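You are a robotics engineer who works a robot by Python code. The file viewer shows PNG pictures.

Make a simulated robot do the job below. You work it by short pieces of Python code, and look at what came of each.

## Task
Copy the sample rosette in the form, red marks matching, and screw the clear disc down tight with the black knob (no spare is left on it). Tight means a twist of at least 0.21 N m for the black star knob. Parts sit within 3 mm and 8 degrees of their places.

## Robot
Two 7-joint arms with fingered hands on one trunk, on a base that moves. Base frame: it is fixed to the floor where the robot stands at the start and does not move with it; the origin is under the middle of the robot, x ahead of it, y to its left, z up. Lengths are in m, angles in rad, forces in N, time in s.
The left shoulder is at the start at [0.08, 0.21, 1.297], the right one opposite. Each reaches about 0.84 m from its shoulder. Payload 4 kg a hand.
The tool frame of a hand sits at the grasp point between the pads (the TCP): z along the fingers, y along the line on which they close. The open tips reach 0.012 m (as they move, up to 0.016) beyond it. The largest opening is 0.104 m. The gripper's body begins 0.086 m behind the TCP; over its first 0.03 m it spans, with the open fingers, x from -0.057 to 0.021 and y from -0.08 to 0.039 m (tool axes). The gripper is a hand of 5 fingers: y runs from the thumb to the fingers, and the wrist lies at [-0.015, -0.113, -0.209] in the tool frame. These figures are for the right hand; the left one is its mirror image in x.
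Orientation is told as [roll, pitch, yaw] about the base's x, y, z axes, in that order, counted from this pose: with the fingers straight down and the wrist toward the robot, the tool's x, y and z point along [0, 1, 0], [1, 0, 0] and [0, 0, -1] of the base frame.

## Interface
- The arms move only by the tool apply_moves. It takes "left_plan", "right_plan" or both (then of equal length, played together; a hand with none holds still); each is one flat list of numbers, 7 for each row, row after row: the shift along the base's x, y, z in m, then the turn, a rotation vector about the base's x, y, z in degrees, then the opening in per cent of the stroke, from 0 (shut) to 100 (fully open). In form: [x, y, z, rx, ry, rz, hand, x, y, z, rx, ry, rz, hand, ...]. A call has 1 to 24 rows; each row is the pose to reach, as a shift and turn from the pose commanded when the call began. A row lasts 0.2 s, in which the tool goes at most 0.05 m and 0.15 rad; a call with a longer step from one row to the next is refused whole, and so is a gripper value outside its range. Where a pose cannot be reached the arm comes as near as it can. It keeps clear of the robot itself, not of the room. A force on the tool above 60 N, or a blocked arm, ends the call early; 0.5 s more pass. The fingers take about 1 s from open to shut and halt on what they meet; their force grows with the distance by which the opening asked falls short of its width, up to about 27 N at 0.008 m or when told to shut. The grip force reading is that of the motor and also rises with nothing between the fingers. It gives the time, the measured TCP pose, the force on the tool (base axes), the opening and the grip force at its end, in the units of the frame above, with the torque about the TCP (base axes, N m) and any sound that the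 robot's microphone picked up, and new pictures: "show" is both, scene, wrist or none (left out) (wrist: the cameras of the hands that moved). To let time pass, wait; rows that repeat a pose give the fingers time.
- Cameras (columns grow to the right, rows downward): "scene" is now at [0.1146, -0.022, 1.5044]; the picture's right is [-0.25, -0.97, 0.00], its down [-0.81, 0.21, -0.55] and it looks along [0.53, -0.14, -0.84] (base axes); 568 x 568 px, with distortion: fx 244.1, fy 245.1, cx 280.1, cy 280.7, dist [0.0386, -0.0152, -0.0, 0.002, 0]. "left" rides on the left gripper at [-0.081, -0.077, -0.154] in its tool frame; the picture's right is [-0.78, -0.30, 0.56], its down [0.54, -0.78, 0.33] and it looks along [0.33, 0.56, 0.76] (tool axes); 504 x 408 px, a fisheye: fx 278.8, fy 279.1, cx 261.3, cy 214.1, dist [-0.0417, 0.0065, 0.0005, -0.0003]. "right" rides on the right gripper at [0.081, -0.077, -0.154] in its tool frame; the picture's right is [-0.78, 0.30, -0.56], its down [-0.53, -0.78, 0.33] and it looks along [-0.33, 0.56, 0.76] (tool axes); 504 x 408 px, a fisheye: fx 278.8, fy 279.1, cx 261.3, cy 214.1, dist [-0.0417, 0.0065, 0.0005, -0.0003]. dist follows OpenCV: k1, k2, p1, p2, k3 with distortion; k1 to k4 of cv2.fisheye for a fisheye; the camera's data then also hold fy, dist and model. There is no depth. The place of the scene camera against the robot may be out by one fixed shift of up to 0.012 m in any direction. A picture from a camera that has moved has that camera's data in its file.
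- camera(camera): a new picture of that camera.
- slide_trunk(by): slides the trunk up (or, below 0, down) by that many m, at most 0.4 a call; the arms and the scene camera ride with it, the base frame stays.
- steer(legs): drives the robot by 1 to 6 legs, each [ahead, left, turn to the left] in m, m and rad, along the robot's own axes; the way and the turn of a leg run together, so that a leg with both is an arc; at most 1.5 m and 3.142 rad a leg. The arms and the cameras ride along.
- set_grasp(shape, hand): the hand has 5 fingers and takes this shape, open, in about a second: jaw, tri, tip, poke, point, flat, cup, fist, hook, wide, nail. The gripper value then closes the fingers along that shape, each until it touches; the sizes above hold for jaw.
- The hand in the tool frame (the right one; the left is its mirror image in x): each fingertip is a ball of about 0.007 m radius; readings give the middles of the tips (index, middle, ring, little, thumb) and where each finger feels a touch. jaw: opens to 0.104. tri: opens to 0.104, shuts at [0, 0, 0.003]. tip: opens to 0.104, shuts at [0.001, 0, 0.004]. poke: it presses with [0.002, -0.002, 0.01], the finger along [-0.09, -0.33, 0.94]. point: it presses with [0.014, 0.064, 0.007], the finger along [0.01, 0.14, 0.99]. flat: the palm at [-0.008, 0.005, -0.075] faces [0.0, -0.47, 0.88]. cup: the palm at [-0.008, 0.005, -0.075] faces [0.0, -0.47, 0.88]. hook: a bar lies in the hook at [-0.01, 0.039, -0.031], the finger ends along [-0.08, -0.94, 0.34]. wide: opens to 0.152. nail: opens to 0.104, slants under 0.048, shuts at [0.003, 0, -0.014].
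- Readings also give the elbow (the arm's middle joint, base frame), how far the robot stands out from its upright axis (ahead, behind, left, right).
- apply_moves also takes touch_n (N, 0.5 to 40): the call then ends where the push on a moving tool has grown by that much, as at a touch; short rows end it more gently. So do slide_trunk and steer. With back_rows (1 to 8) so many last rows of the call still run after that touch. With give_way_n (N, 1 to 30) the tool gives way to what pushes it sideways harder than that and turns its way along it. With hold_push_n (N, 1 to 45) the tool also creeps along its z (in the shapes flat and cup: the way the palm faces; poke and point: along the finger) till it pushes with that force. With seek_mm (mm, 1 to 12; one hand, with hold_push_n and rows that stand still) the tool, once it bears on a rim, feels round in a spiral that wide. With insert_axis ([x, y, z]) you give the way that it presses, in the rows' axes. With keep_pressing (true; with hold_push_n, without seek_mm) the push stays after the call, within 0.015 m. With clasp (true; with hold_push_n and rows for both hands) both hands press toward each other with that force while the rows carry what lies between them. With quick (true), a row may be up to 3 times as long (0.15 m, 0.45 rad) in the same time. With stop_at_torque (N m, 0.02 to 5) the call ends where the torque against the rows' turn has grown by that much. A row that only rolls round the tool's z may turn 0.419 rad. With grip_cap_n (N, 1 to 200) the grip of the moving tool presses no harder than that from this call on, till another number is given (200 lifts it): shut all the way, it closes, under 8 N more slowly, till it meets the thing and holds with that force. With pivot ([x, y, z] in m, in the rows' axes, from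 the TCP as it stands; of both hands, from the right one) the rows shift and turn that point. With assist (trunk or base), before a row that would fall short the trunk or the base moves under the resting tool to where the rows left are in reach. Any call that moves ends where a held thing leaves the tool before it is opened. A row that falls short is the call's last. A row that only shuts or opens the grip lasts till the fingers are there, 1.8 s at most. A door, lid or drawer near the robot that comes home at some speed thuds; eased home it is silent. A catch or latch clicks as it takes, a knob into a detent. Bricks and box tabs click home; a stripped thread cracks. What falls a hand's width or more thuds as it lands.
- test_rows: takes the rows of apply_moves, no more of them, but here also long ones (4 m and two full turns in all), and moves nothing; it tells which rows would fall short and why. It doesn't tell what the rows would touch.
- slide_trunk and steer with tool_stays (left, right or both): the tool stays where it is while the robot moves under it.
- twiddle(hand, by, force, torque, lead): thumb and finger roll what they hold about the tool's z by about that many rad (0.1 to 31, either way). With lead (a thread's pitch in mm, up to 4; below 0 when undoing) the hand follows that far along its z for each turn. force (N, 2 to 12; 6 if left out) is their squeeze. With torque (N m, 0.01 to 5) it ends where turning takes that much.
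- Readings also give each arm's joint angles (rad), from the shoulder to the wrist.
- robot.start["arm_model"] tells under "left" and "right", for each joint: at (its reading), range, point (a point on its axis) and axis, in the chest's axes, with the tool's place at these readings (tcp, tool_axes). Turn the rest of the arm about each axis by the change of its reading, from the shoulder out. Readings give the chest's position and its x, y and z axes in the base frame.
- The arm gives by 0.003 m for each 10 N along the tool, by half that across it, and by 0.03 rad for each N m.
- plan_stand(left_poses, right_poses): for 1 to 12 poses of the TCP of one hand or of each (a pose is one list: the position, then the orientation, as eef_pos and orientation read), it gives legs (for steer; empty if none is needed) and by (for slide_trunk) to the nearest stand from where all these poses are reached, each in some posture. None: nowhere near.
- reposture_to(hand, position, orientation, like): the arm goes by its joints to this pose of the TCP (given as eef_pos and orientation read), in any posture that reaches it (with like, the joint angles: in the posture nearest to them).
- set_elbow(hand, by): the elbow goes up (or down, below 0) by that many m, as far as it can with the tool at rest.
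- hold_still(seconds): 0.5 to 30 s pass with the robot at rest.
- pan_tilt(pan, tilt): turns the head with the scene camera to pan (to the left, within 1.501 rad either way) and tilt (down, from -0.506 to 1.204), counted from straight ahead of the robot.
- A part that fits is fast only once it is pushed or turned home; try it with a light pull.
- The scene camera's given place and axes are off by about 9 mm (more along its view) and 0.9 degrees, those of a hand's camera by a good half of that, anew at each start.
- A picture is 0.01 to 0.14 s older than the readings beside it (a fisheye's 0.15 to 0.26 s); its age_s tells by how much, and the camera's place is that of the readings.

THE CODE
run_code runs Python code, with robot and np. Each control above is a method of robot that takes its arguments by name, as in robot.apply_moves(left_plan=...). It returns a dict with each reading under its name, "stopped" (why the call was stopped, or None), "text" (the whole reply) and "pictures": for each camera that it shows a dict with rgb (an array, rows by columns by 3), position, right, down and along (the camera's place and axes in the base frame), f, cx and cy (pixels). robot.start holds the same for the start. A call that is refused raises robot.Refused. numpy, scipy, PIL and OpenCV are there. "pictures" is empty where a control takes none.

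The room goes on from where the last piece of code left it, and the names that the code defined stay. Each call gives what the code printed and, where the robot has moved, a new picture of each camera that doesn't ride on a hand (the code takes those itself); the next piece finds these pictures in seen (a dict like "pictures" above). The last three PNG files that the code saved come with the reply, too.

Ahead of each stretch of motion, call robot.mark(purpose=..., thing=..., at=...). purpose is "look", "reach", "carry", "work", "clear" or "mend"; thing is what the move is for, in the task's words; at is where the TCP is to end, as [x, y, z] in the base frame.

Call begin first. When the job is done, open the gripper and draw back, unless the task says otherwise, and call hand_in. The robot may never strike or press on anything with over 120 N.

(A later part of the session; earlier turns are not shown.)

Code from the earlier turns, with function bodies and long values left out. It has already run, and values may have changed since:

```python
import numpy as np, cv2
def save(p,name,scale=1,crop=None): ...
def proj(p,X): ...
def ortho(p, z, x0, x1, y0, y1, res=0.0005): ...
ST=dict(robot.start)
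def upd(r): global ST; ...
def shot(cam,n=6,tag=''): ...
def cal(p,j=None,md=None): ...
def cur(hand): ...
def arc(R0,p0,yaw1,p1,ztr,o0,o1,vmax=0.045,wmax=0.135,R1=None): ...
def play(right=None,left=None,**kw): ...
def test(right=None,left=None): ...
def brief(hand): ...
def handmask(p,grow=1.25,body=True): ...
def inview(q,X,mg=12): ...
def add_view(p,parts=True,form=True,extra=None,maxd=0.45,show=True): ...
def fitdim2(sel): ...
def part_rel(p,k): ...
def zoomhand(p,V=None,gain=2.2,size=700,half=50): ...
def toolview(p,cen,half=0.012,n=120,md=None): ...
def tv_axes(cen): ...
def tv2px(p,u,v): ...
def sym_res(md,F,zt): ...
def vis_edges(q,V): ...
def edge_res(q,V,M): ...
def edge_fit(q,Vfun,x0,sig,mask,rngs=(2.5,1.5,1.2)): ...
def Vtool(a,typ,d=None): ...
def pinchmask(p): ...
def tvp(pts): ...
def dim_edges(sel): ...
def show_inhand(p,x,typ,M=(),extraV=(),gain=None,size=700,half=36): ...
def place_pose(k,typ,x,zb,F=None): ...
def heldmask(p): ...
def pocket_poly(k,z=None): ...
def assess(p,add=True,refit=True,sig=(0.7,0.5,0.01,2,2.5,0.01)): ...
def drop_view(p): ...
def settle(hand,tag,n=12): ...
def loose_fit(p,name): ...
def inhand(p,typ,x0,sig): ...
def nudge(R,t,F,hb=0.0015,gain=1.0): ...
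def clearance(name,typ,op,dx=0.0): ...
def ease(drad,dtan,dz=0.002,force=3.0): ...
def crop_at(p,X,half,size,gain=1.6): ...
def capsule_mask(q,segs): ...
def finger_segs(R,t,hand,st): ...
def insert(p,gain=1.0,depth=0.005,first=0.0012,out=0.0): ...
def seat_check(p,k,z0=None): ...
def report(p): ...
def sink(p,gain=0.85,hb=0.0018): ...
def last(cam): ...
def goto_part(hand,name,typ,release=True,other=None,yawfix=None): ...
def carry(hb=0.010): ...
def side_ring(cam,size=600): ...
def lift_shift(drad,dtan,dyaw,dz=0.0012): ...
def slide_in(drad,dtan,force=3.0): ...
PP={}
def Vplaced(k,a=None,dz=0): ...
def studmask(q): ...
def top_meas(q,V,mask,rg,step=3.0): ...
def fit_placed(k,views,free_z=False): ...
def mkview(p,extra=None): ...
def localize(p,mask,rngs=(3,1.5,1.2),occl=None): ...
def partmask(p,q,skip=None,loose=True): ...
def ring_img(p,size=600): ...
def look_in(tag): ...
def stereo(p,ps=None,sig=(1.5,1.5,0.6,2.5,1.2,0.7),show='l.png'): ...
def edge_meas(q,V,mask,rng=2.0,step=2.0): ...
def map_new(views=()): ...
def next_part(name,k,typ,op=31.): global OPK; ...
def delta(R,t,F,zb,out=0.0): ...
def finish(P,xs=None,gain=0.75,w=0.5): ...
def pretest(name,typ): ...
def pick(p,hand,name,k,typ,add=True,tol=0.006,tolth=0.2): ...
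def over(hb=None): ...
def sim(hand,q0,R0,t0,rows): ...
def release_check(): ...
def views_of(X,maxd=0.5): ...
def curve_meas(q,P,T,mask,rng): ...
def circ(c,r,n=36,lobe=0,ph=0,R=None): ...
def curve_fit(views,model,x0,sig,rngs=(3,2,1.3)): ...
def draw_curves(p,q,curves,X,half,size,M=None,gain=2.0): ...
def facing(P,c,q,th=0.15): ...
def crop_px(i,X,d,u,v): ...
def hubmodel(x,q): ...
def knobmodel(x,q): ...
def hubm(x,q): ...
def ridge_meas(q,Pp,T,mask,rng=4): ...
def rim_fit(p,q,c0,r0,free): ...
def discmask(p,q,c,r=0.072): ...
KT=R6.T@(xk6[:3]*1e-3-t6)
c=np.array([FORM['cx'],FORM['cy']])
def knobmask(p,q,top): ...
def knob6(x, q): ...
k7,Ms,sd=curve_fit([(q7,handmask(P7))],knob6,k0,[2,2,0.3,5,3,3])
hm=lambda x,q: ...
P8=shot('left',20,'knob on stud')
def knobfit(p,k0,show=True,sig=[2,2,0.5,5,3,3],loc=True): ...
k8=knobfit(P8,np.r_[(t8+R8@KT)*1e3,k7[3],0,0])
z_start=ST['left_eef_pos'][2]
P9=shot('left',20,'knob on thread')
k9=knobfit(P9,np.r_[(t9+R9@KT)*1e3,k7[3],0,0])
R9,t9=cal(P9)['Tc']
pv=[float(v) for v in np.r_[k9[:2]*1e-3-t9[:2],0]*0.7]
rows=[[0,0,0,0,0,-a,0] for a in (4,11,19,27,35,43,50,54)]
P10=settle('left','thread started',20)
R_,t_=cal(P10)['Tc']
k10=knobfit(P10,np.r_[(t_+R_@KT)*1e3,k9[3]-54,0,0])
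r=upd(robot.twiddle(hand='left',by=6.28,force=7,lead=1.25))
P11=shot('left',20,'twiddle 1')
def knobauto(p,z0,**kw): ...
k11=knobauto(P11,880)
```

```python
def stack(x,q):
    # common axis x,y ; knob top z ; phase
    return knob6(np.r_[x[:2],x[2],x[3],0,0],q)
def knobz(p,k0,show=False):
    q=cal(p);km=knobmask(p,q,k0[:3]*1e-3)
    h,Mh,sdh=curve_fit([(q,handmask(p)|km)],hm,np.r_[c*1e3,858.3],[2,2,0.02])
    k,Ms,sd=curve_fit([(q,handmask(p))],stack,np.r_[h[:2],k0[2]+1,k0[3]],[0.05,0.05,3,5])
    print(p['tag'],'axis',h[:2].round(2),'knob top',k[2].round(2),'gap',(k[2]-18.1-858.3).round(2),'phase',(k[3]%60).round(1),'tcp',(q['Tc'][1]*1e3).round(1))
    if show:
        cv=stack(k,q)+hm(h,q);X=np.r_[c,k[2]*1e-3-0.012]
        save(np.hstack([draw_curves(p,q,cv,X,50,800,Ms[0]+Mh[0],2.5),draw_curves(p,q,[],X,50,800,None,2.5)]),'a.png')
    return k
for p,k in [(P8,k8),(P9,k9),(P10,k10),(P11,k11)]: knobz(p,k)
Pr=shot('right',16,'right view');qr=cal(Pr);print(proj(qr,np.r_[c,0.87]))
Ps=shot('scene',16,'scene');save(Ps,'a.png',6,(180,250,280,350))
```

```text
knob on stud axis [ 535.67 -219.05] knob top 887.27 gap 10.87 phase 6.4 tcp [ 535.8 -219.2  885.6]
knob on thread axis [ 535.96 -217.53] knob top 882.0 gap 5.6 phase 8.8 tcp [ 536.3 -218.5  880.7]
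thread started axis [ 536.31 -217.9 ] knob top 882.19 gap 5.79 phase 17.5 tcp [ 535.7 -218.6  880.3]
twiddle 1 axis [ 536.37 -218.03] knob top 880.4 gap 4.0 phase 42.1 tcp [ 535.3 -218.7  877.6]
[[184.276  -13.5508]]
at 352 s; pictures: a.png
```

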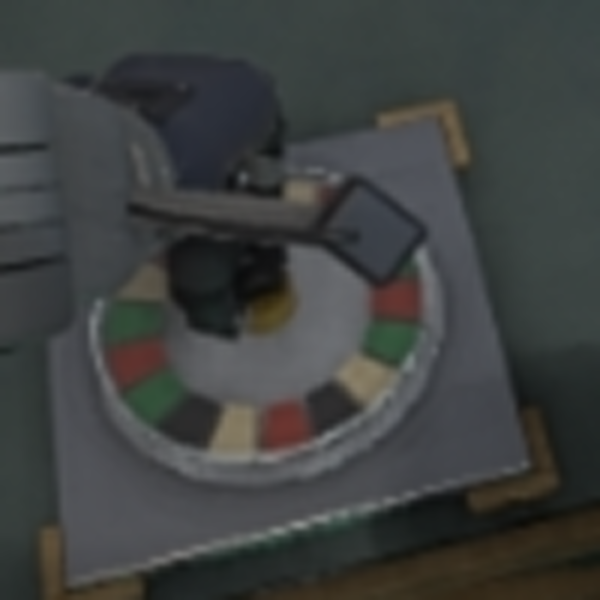

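```python
r=upd(robot.twiddle(hand='left',by=17,force=8,lead=1.25,torque=0.12));T=r['text'];print(r['stopped']);print(T[:520]);print(T[T.find('head pan'):])
P12=shot('left',20,'twiddle 2')
k12=knobauto(P12,876.5,show=False);k12=knobz(P12,k12,show=True)
```

```text
STOPPED: the twist at the wrist rose to the torque asked for
the twist at the wrist rose to the torque asked for
t: 423.5
left_eef_pos: [0.5358, -0.2169, 0.8795]
left_orientation: [0.011, -0.005, 1.01]
left_contact_force: [0.2, 0.5, -1.0]
left_mean force: [0.01, 0.12, -0.02]
left_ft_torque: [-0.01, 0.03, -0.01]
left_grip_width: 0.0354
left_finger_force: 0.1
left_shape: tip
left_fingertips: [[-0.0004, 0.0253, 0.0037], [0.0094, -0.0037, -0.0469], [0.0255, -0.0073, -0.0565], [0.036, -0.0081, -0.0618], [0.0002, -0.0266, 0.0028]]
left_joint angles: [0.073, 1.297, -1.656, 1.475, 0.873, -1.958, 2.37]
left_elbow: [0.4375, -0.0113, 1.
head pan, tilt: [-0.257, 0.99]
fingers rolled: 14.539
strokes: 25
stopped: the twist at the wrist rose to the torque asked for
tcp [ 535.3 -217.5  878.4] yaw 57.9 knob [ 535.74 -216.47  875.8    15.01   -0.24   -0.37] sd [0.1  0.27 0.42 0.51 0.44 0.48] hub [ 535.71 -217.41  858.3 ]
twiddle 2 axis [ 535.69 -217.42] knob top 876.8 gap 0.4 phase 14.7 tcp [ 535.3 -217.5  878.4]
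at 424 s; pictures: scene, a.png
```

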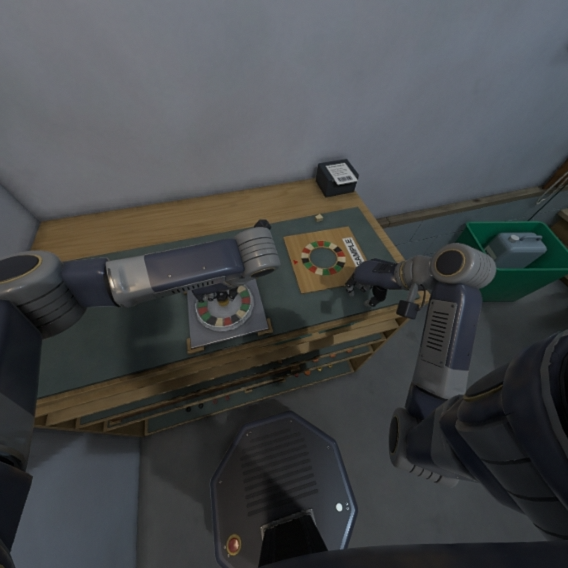

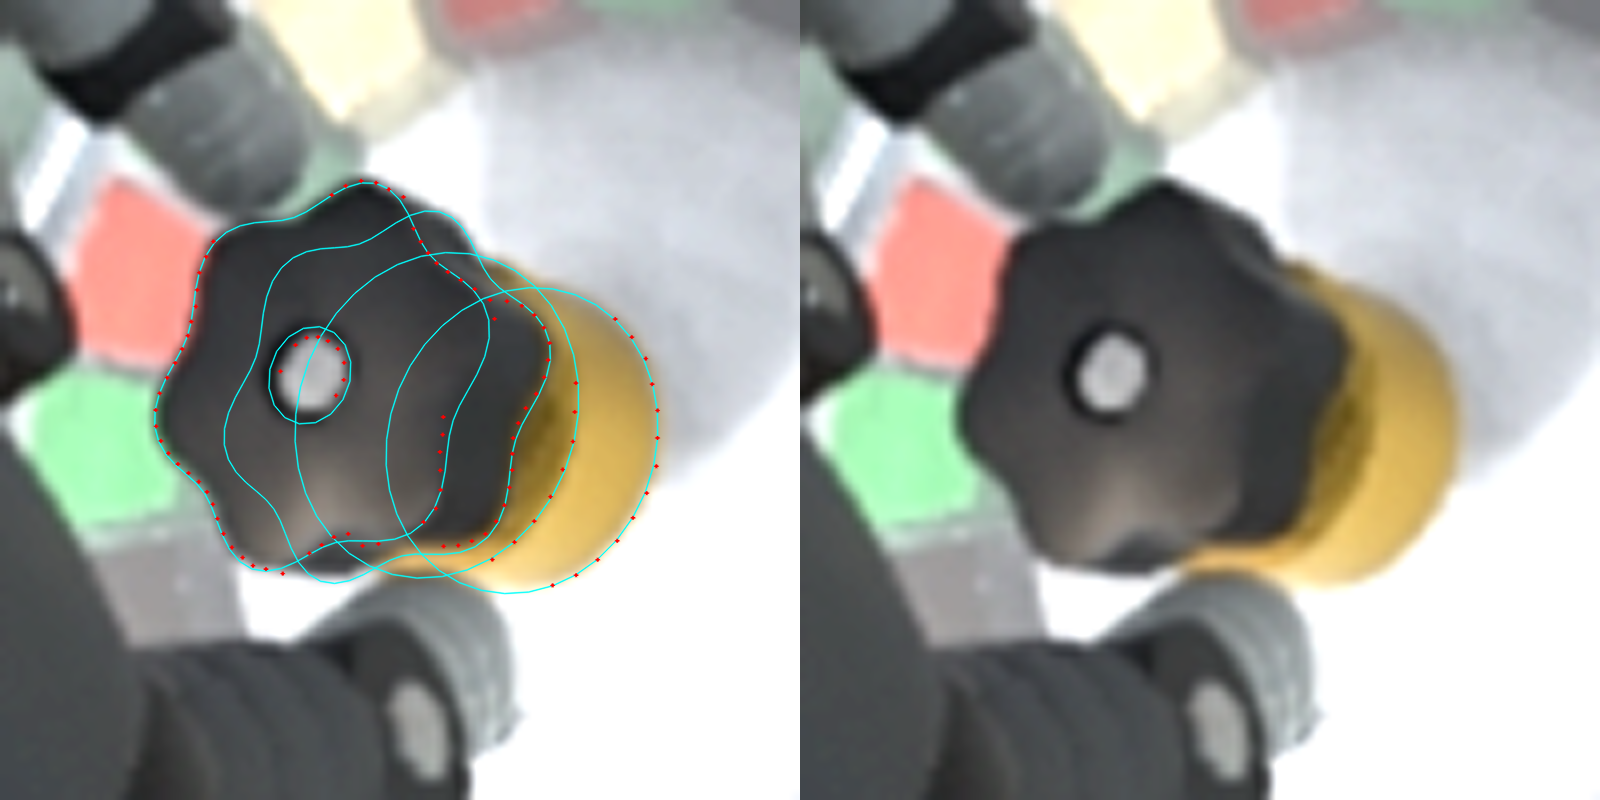

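```python
robot.mark(purpose='work',thing='black star knob',at=[0.5357,-0.2174,0.8755])
rows=[[0.0002,0,-0.0015,0,0,-6,36],[0.0003,0,-0.0028,0,0,-12,35],[0.0003,0,-0.0028,0,0,-12,0]]
r=play(left=rows,grip_cap_n=25);print(r['stopped']);print(r['text'][:620])
P13=shot('left',16,'firm grip')
k13=knobfit(P13,np.r_[k12[:4],0,0],show=False,sig=[1,1,1,5,.5,.5]);k13=knobz(P13,k13,show=True)
```

```text
None
t: 425.2
left_eef_pos: [0.5361, -0.2174, 0.8748]
left_orientation: [0.013, -0.005, 0.809]
left_contact_force: [-1.9, 2.8, 0.9]
left_ft_torque: [0.02, -0.01, 0.03]
left_grip_width: 0.027
left_finger_force: 19.8
left_shape: tip
left_fingertips: [[0.0002, 0.0185, 0.0044], [0.0099, -0.0044, -0.0499], [0.0247, -0.0065, -0.0585], [0.0373, -0.0091, -0.0643], [0.0, -0.0196, 0.0011]]
left_touch: [[-0.0015, 0.0153, 0.0039], -, -, -, [-0.001, -0.0153, 0.0024]]
left_joint angles: [0.122, 1.361, -1.765, 1.571, 0.876, -1.826, 2.276]
left_elbow: [0.4421, 0.0058, 1.138]
right_eef_pos: [0.4507, -0.5516, 0.8647]
right_orientation:
tcp [ 535.9 -218.7  873.7] yaw 46.3 knob [ 536.41 -218.72  874.93   15.72   -0.49   -0.08] sd [0.08 0.3  0.45 0.56 0.49 0.56] hub [ 536.04 -220.06  858.3 ]
firm grip axis [ 536.04 -220.06] knob top 876.45 gap 0.05 phase 17.1 tcp [ 535.9 -218.7  873.7]
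at 425 s; pictures: scene, a.png
```

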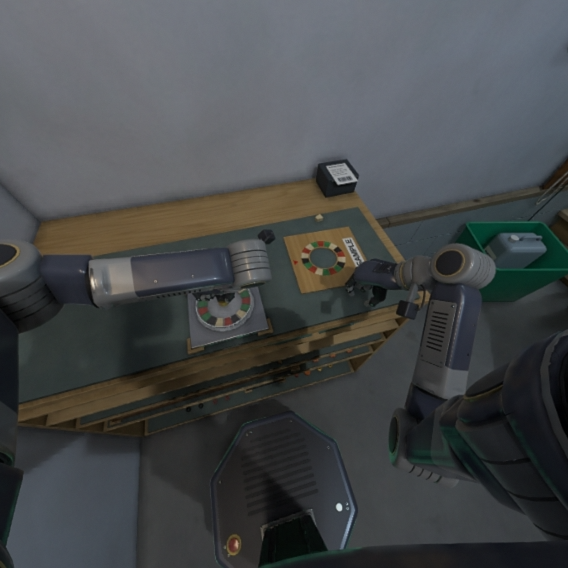

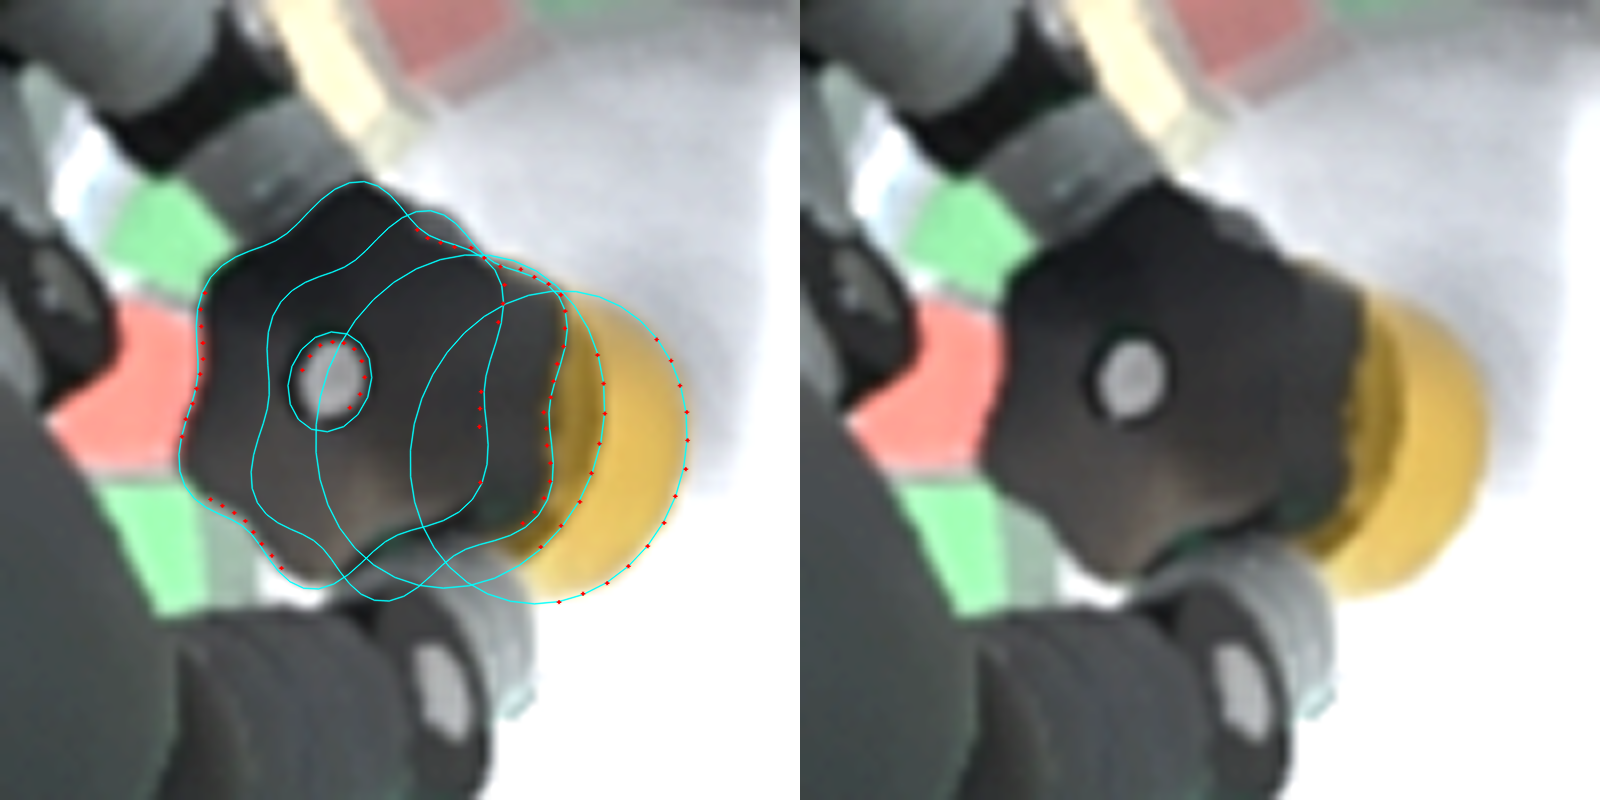

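```python
rows=[[0,0,0,0,0,-2.0*i,0] for i in range(1,25)]
r=play(left=rows,stop_at_torque=0.28);print(r['stopped']);T=r['text'];print(T[:800]);print(T[T.find('head pan'):])
rc=robot.camera(camera='left');print(rc.keys(),rc['text'][:300])
P14=shot('left',16,'tightened')
k14=knobauto(P14,876.5,show=False);k14=knobz(P14,k14,show=True)
```

```text
STOPPED: stopped in row 16 (left hand): the torque grew by the amount asked; the commanded pose is now the measured one
stopped in row 16 (left hand): the torque grew by the amount asked; the commanded pose is now the measured one
t: 432.4
left_eef_pos: [0.5358, -0.2173, 0.8746]
left_orientation: [0.015, -0.005, 0.281]
left_contact_force: [0.4, -0.7, -0.5]
left_ft_torque: [0.02, -0.03, 0.28]
left_grip_width: 0.0222
left_finger_force: 25.1
left_shape: tip
left_fingertips: [[0.0002, 0.0176, 0.0049], [0.0073, -0.0024, -0.0594], [0.025, -0.0035, -0.0645], [0.037, -0.0059, -0.0702], [-0.0008, -0.0187, 0.0019]]
left_touch: [[-0.0003, 0.0147, 0.0044], -, -, -, [-0.0006, -0.0139, 0.0024]]
left_joint angles: [0.288, 1.438, -1.885, 1.78, 0.74, -1.508, 1.927]
left_elbow: [0.4312, 0.0533, 1.1609]
right_eef_pos: [0.4508, -0.5518, 0.8646]
right_orientation: [-0.007, -0.001, 0.611]
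right_contact_force: [0.1, 0.4, 0.0]
right_ft_torque: [0.02, 0.02, 0.01]
right_grip_width: 0.0296
right_finger_force: 0.1
right_shape: tip
right_finger
head pan, tilt: [-0.257, 0.99]
stopped in row 16 (left hand): the torque grew by the amount asked; the commanded pose is now the measured one
dict_keys(['stopped', 'text', 'taken', 'pictures']) taken
tcp [ 536.3 -217.9  874.7] yaw 16.1 knob [ 537.3  -216.33  874.86    9.93    0.2    -0.07] sd [0.14 0.29 0.47 0.5  0.5  0.54] hub [ 536.15 -217.75  858.3 ]
tightened axis [ 536.15 -217.75] knob top 877.35 gap 0.95 phase 11.0 tcp [ 536.3 -217.9  874.7]
at 432 s; pictures: scene, a.png
```

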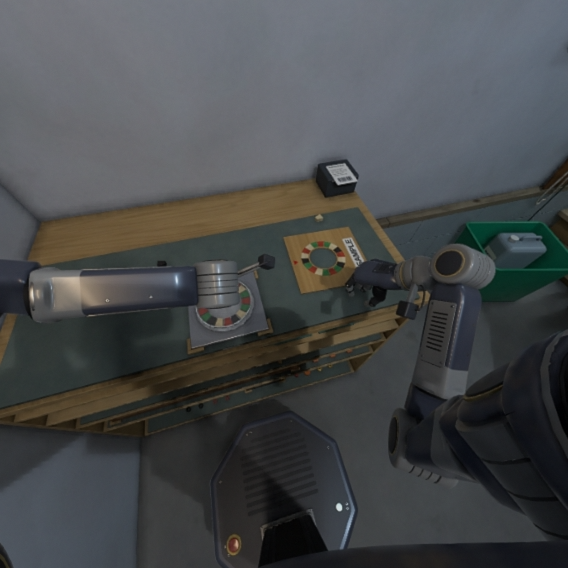

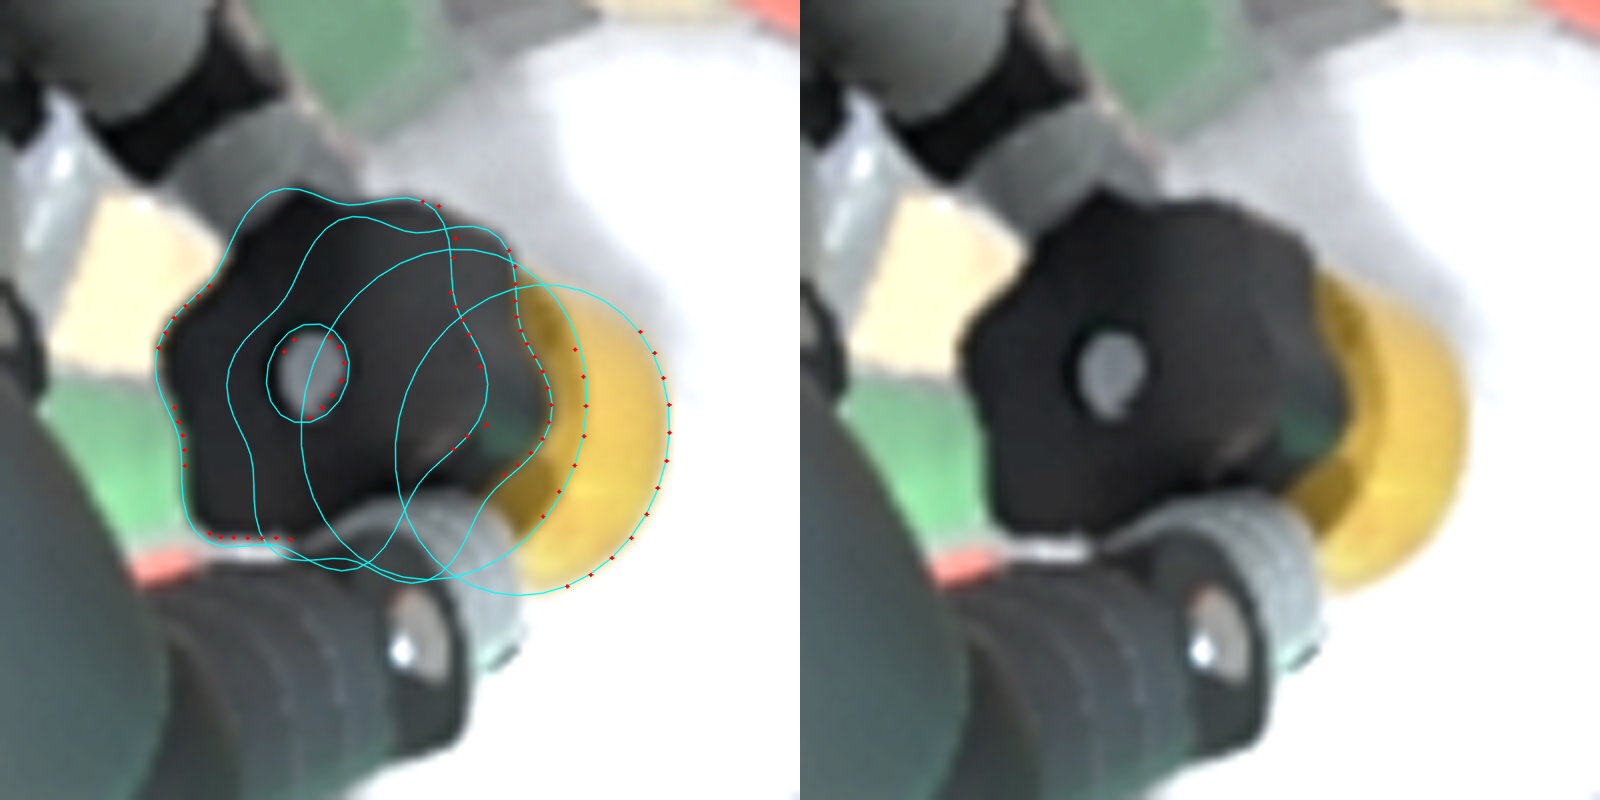

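```python
tq=[]
for i in range(2):
    r=upd(robot.hold_still(seconds=0.5));tq.append(r['left_ft_torque']);print(r['left_ft_torque'],r['left_mean force'],r['left_touch'],r['left_orientation'])
P15=shot('left',20,'held tight')
k15=knobfit(P15,np.r_[k14[:4],0,0],show=False,sig=[1,1,1,5,.5,.5]);k15=knobz(P15,k15);print('j',P15['j']*1e3,P14['j']*1e3,P12['j']*1e3,P11['j']*1e3)
save(P15,'a.png',2)
```

```text
[-0.01, -0.03, 0.31] [0.1, -0.24, -0.28] [[0.0, 0.0142, 0.0045], None, None, None, [0.0003, -0.0132, 0.0019]] [0.013, -0.006, 0.28]
[0.05, -0.06, 0.32] [-0.17, -0.2, 0.15] [[-0.0012, 0.0142, 0.0042], None, None, None, [0.0007, -0.0138, 0.0023]] [0.012, -0.005, 0.281]
tcp [ 536.3 -217.7  874.7] yaw 16.2 knob [ 537.1  -216.57  875.2     7.78   -0.03    0.24] sd [0.14 0.28 0.47 0.49 0.49 0.52] hub [ 535.96 -217.64  858.3 ]
held tight axis [ 535.96 -217.64] knob top 877.05 gap 0.65 phase 8.3 tcp [ 536.3 -217.7  874.7]
j [-0.1214 -0.2966 -0.018   0.011  -0.4989  1.1948] [ 0.0627 -0.4164 -0.0562 -0.0546 -0.2999  0.5129] [ 0.3023 -0.2043 -0.522  -0.0934 -0.7476  1.5114] [ 0.2367  0.1938  0.311  -0.2431 -0.4576  0.2489]
at 433 s; pictures: scene, a.png
```

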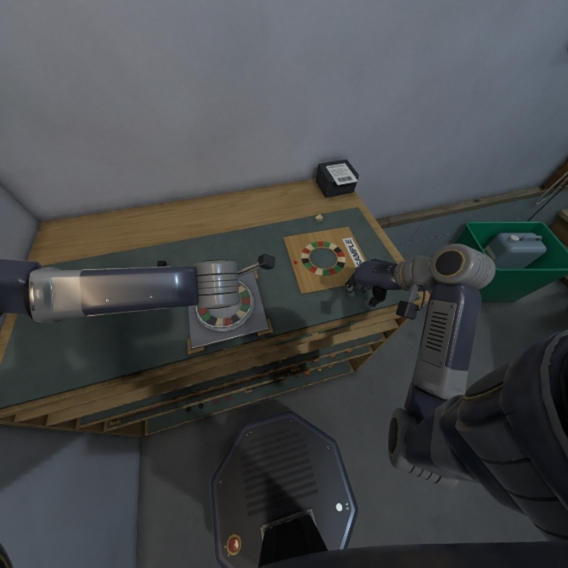

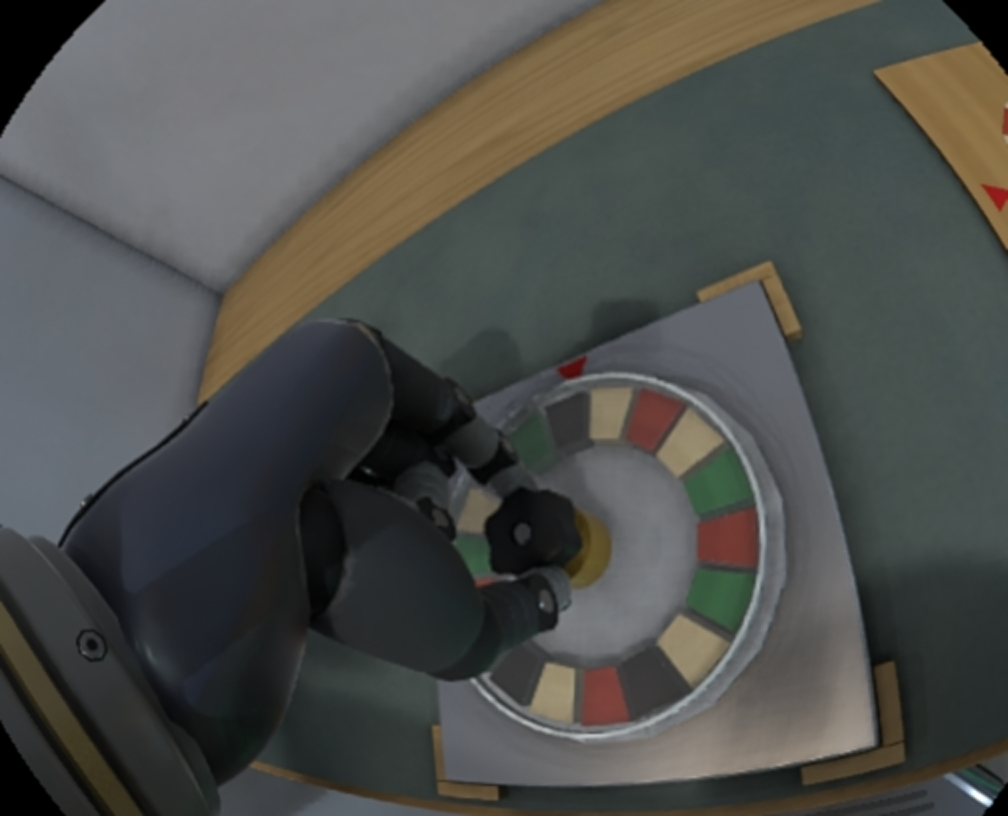

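```python
R0,t0=cur('left');end=[0.48,-0.03,0.97]
rows=arc(R0,t0,np.radians(-5),end,0.97,44,44)
print(test(left=rows)[:100])
robot.mark(purpose='clear',thing='black star knob',at=end)
r=play(left=[[0,0,0,0,0,0,44]]);print(r['stopped']);brief('left');print(r['left_ft_torque'],r.get('left_touch'))
r=play(left=rows);print(r['stopped']);brief('left');T=r['text'];print(T[T.find('head pan'):])
P16=settle('left','final',20);Ps=shot('scene',24,'final scene')
save(P16,'a.png',2);save(Ps,'b.png',5,(170,205,380,365))
```

```text
every row is in reach
left fingertips at the last pose, as now bent (base frame): [[0.498, -0.034, 0
None
t 434.9 left pos [0.5357, -0.2173, 0.8745] ori [ 0.7 -0.3 15.5] F [-0.4, -0.8, -0.2] w 0.0459 fg 0.0 chest z 1.1954
[-0.02, -0.04, 0.01] None
None
t 437.0 left pos [0.4799, -0.0297, 0.9694] ori [ 0.1 -0.3 -5.6] F [1.6, 0.8, 0.6] w 0.0462 fg 0.0 chest z 1.1983
head pan, tilt: [-0.257, 0.99]
at 438 s; pictures: scene, a.png, b.png
```

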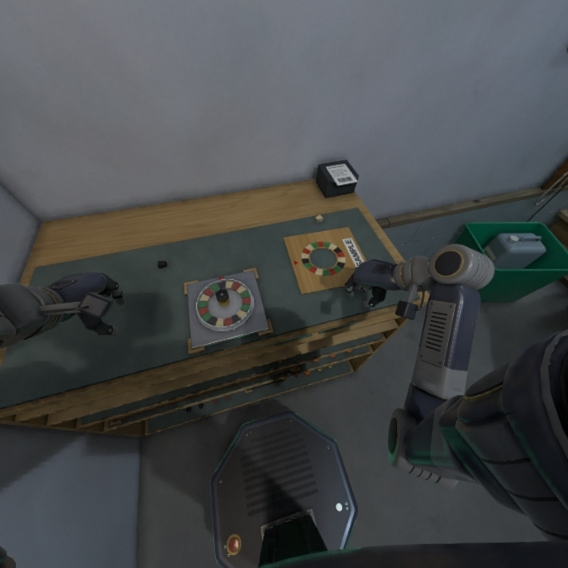

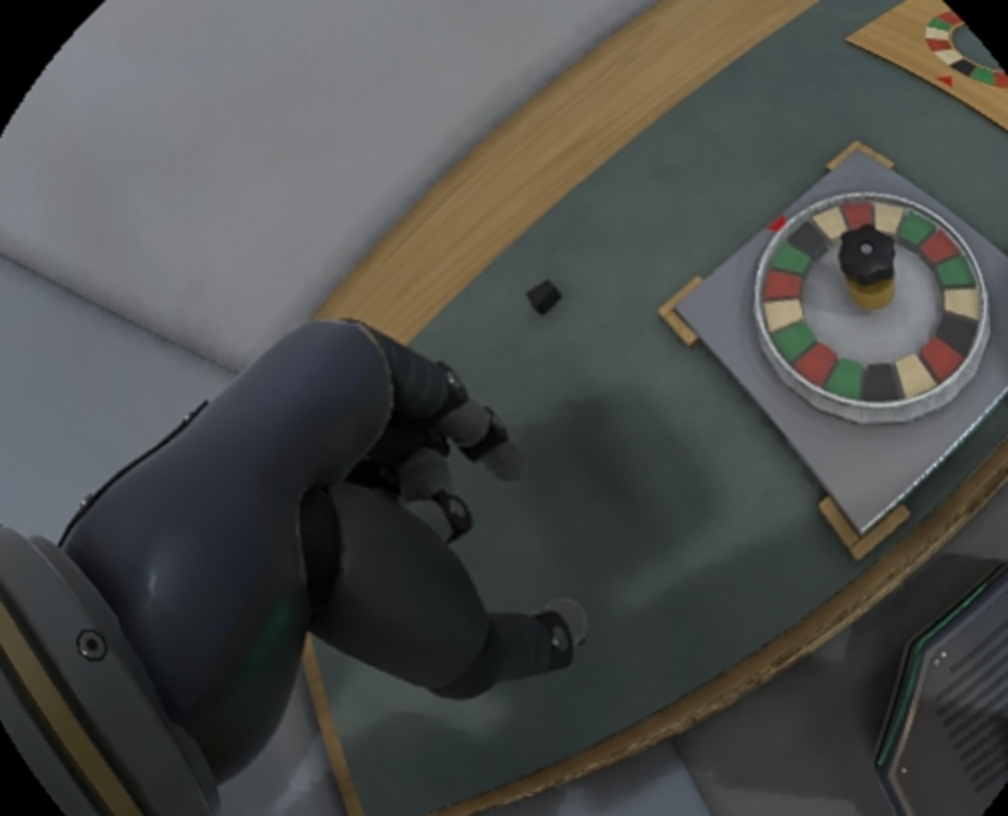

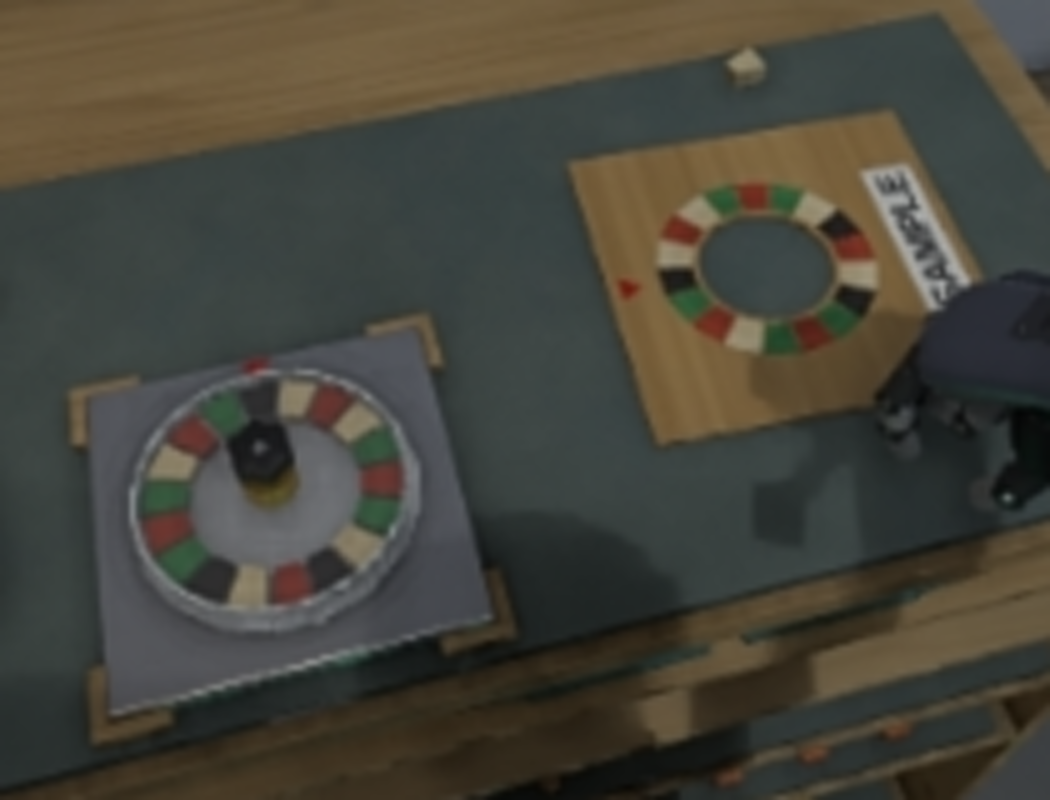

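```python
k16=knobfit(P16,np.r_[c*1e3,876.5,8,0,0],show=False,sig=[1,1,1,8,.5,.5]);k16=knobz(P16,k16)
q=cal(P16);a,n,e=rim_fit(P16,q,np.r_[c,0.842],70.5,[0,1,3,4,5]);print('disc rim',a.round(2),n,e)
im=ortho(P16,0.8381,c[0]-0.085,c[0]+0.085,c[1]-0.085,c[1]+0.085,0.0002)
km=knobmask(P16,q,k16[:3]*1e-3)|discmask(P16,q,np.r_[c,0.8405],0.0705)
for k in sorted(PP):
    V=Vplaced(k);m=top_meas(q,V,km,2)
    if m: print(k,len(m),np.round(np.median(np.abs(edge_res(q,V,m))),2),end=' | ')
cv=[(Vplaced(k),None,None) for k in PP]
save(np.hstack([draw_curves(P16,q,cv,np.r_[c,0.84],72,864,None,1.6),draw_curves(P16,q,[],np.r_[c,0.84],72,864,None,1.6)]),'a.png')
```

```text
tcp [479.9 -29.  970.4] yaw -5.4 knob [ 536.92 -219.25  876.13    7.94    0.29   -0.18] sd [0.41 0.36 0.75 0.66 0.53 0.48] hub [ 535.77 -218.17  858.3 ]
final axis [ 535.9  -218.22] knob top 878.02 gap 1.62 phase 7.7 tcp [479.9 -29.  970.4]
disc rim [ 536.1  -218.43  842.     70.63   -0.28    0.11] 90 0.11488674256264805
0 6 1.71 | 1 10 0.08 | 2 6 0.96 | 3 9 0.11 | 4 8 0.28 | 5 10 0.08 | 6 9 0.12 | 7 7 1.19 | 8 10 0.17 | 9 6 0.03 | 10 6 0.7 | 11 9 0.26 | 12 5 0.12 | 13 7 0.02 | 14 4 0.11 | 15 5 0.15 | 16 1 1.61 | 17 5 0.3 |
at 438 s; pictures: a.png
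```

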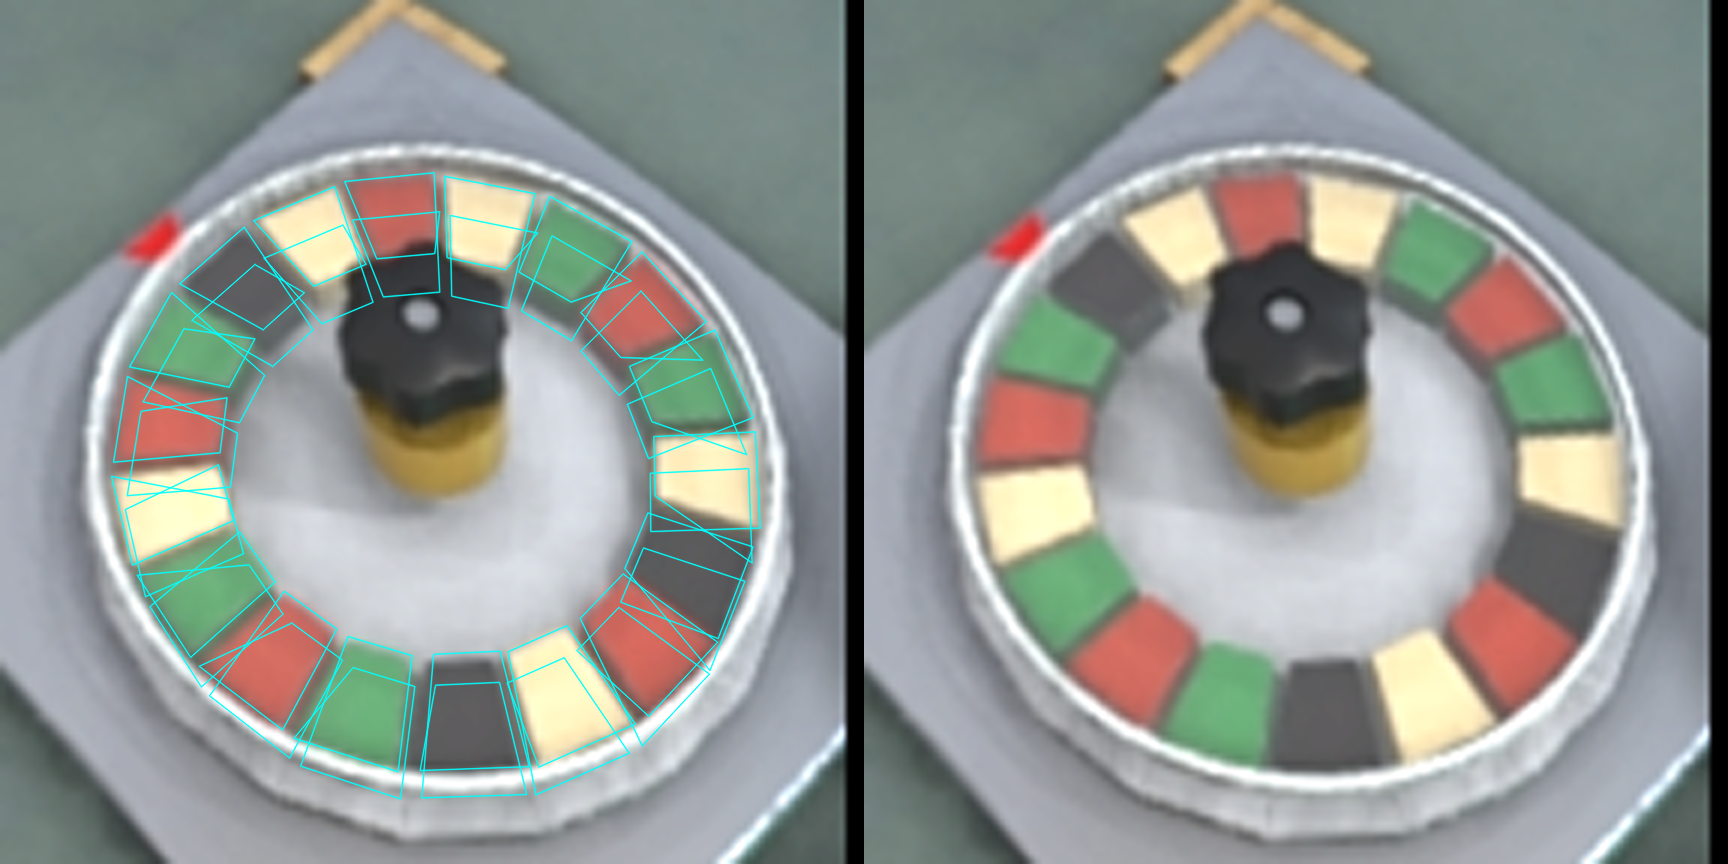

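Request:
hand_in()

```text
Handed in.
```

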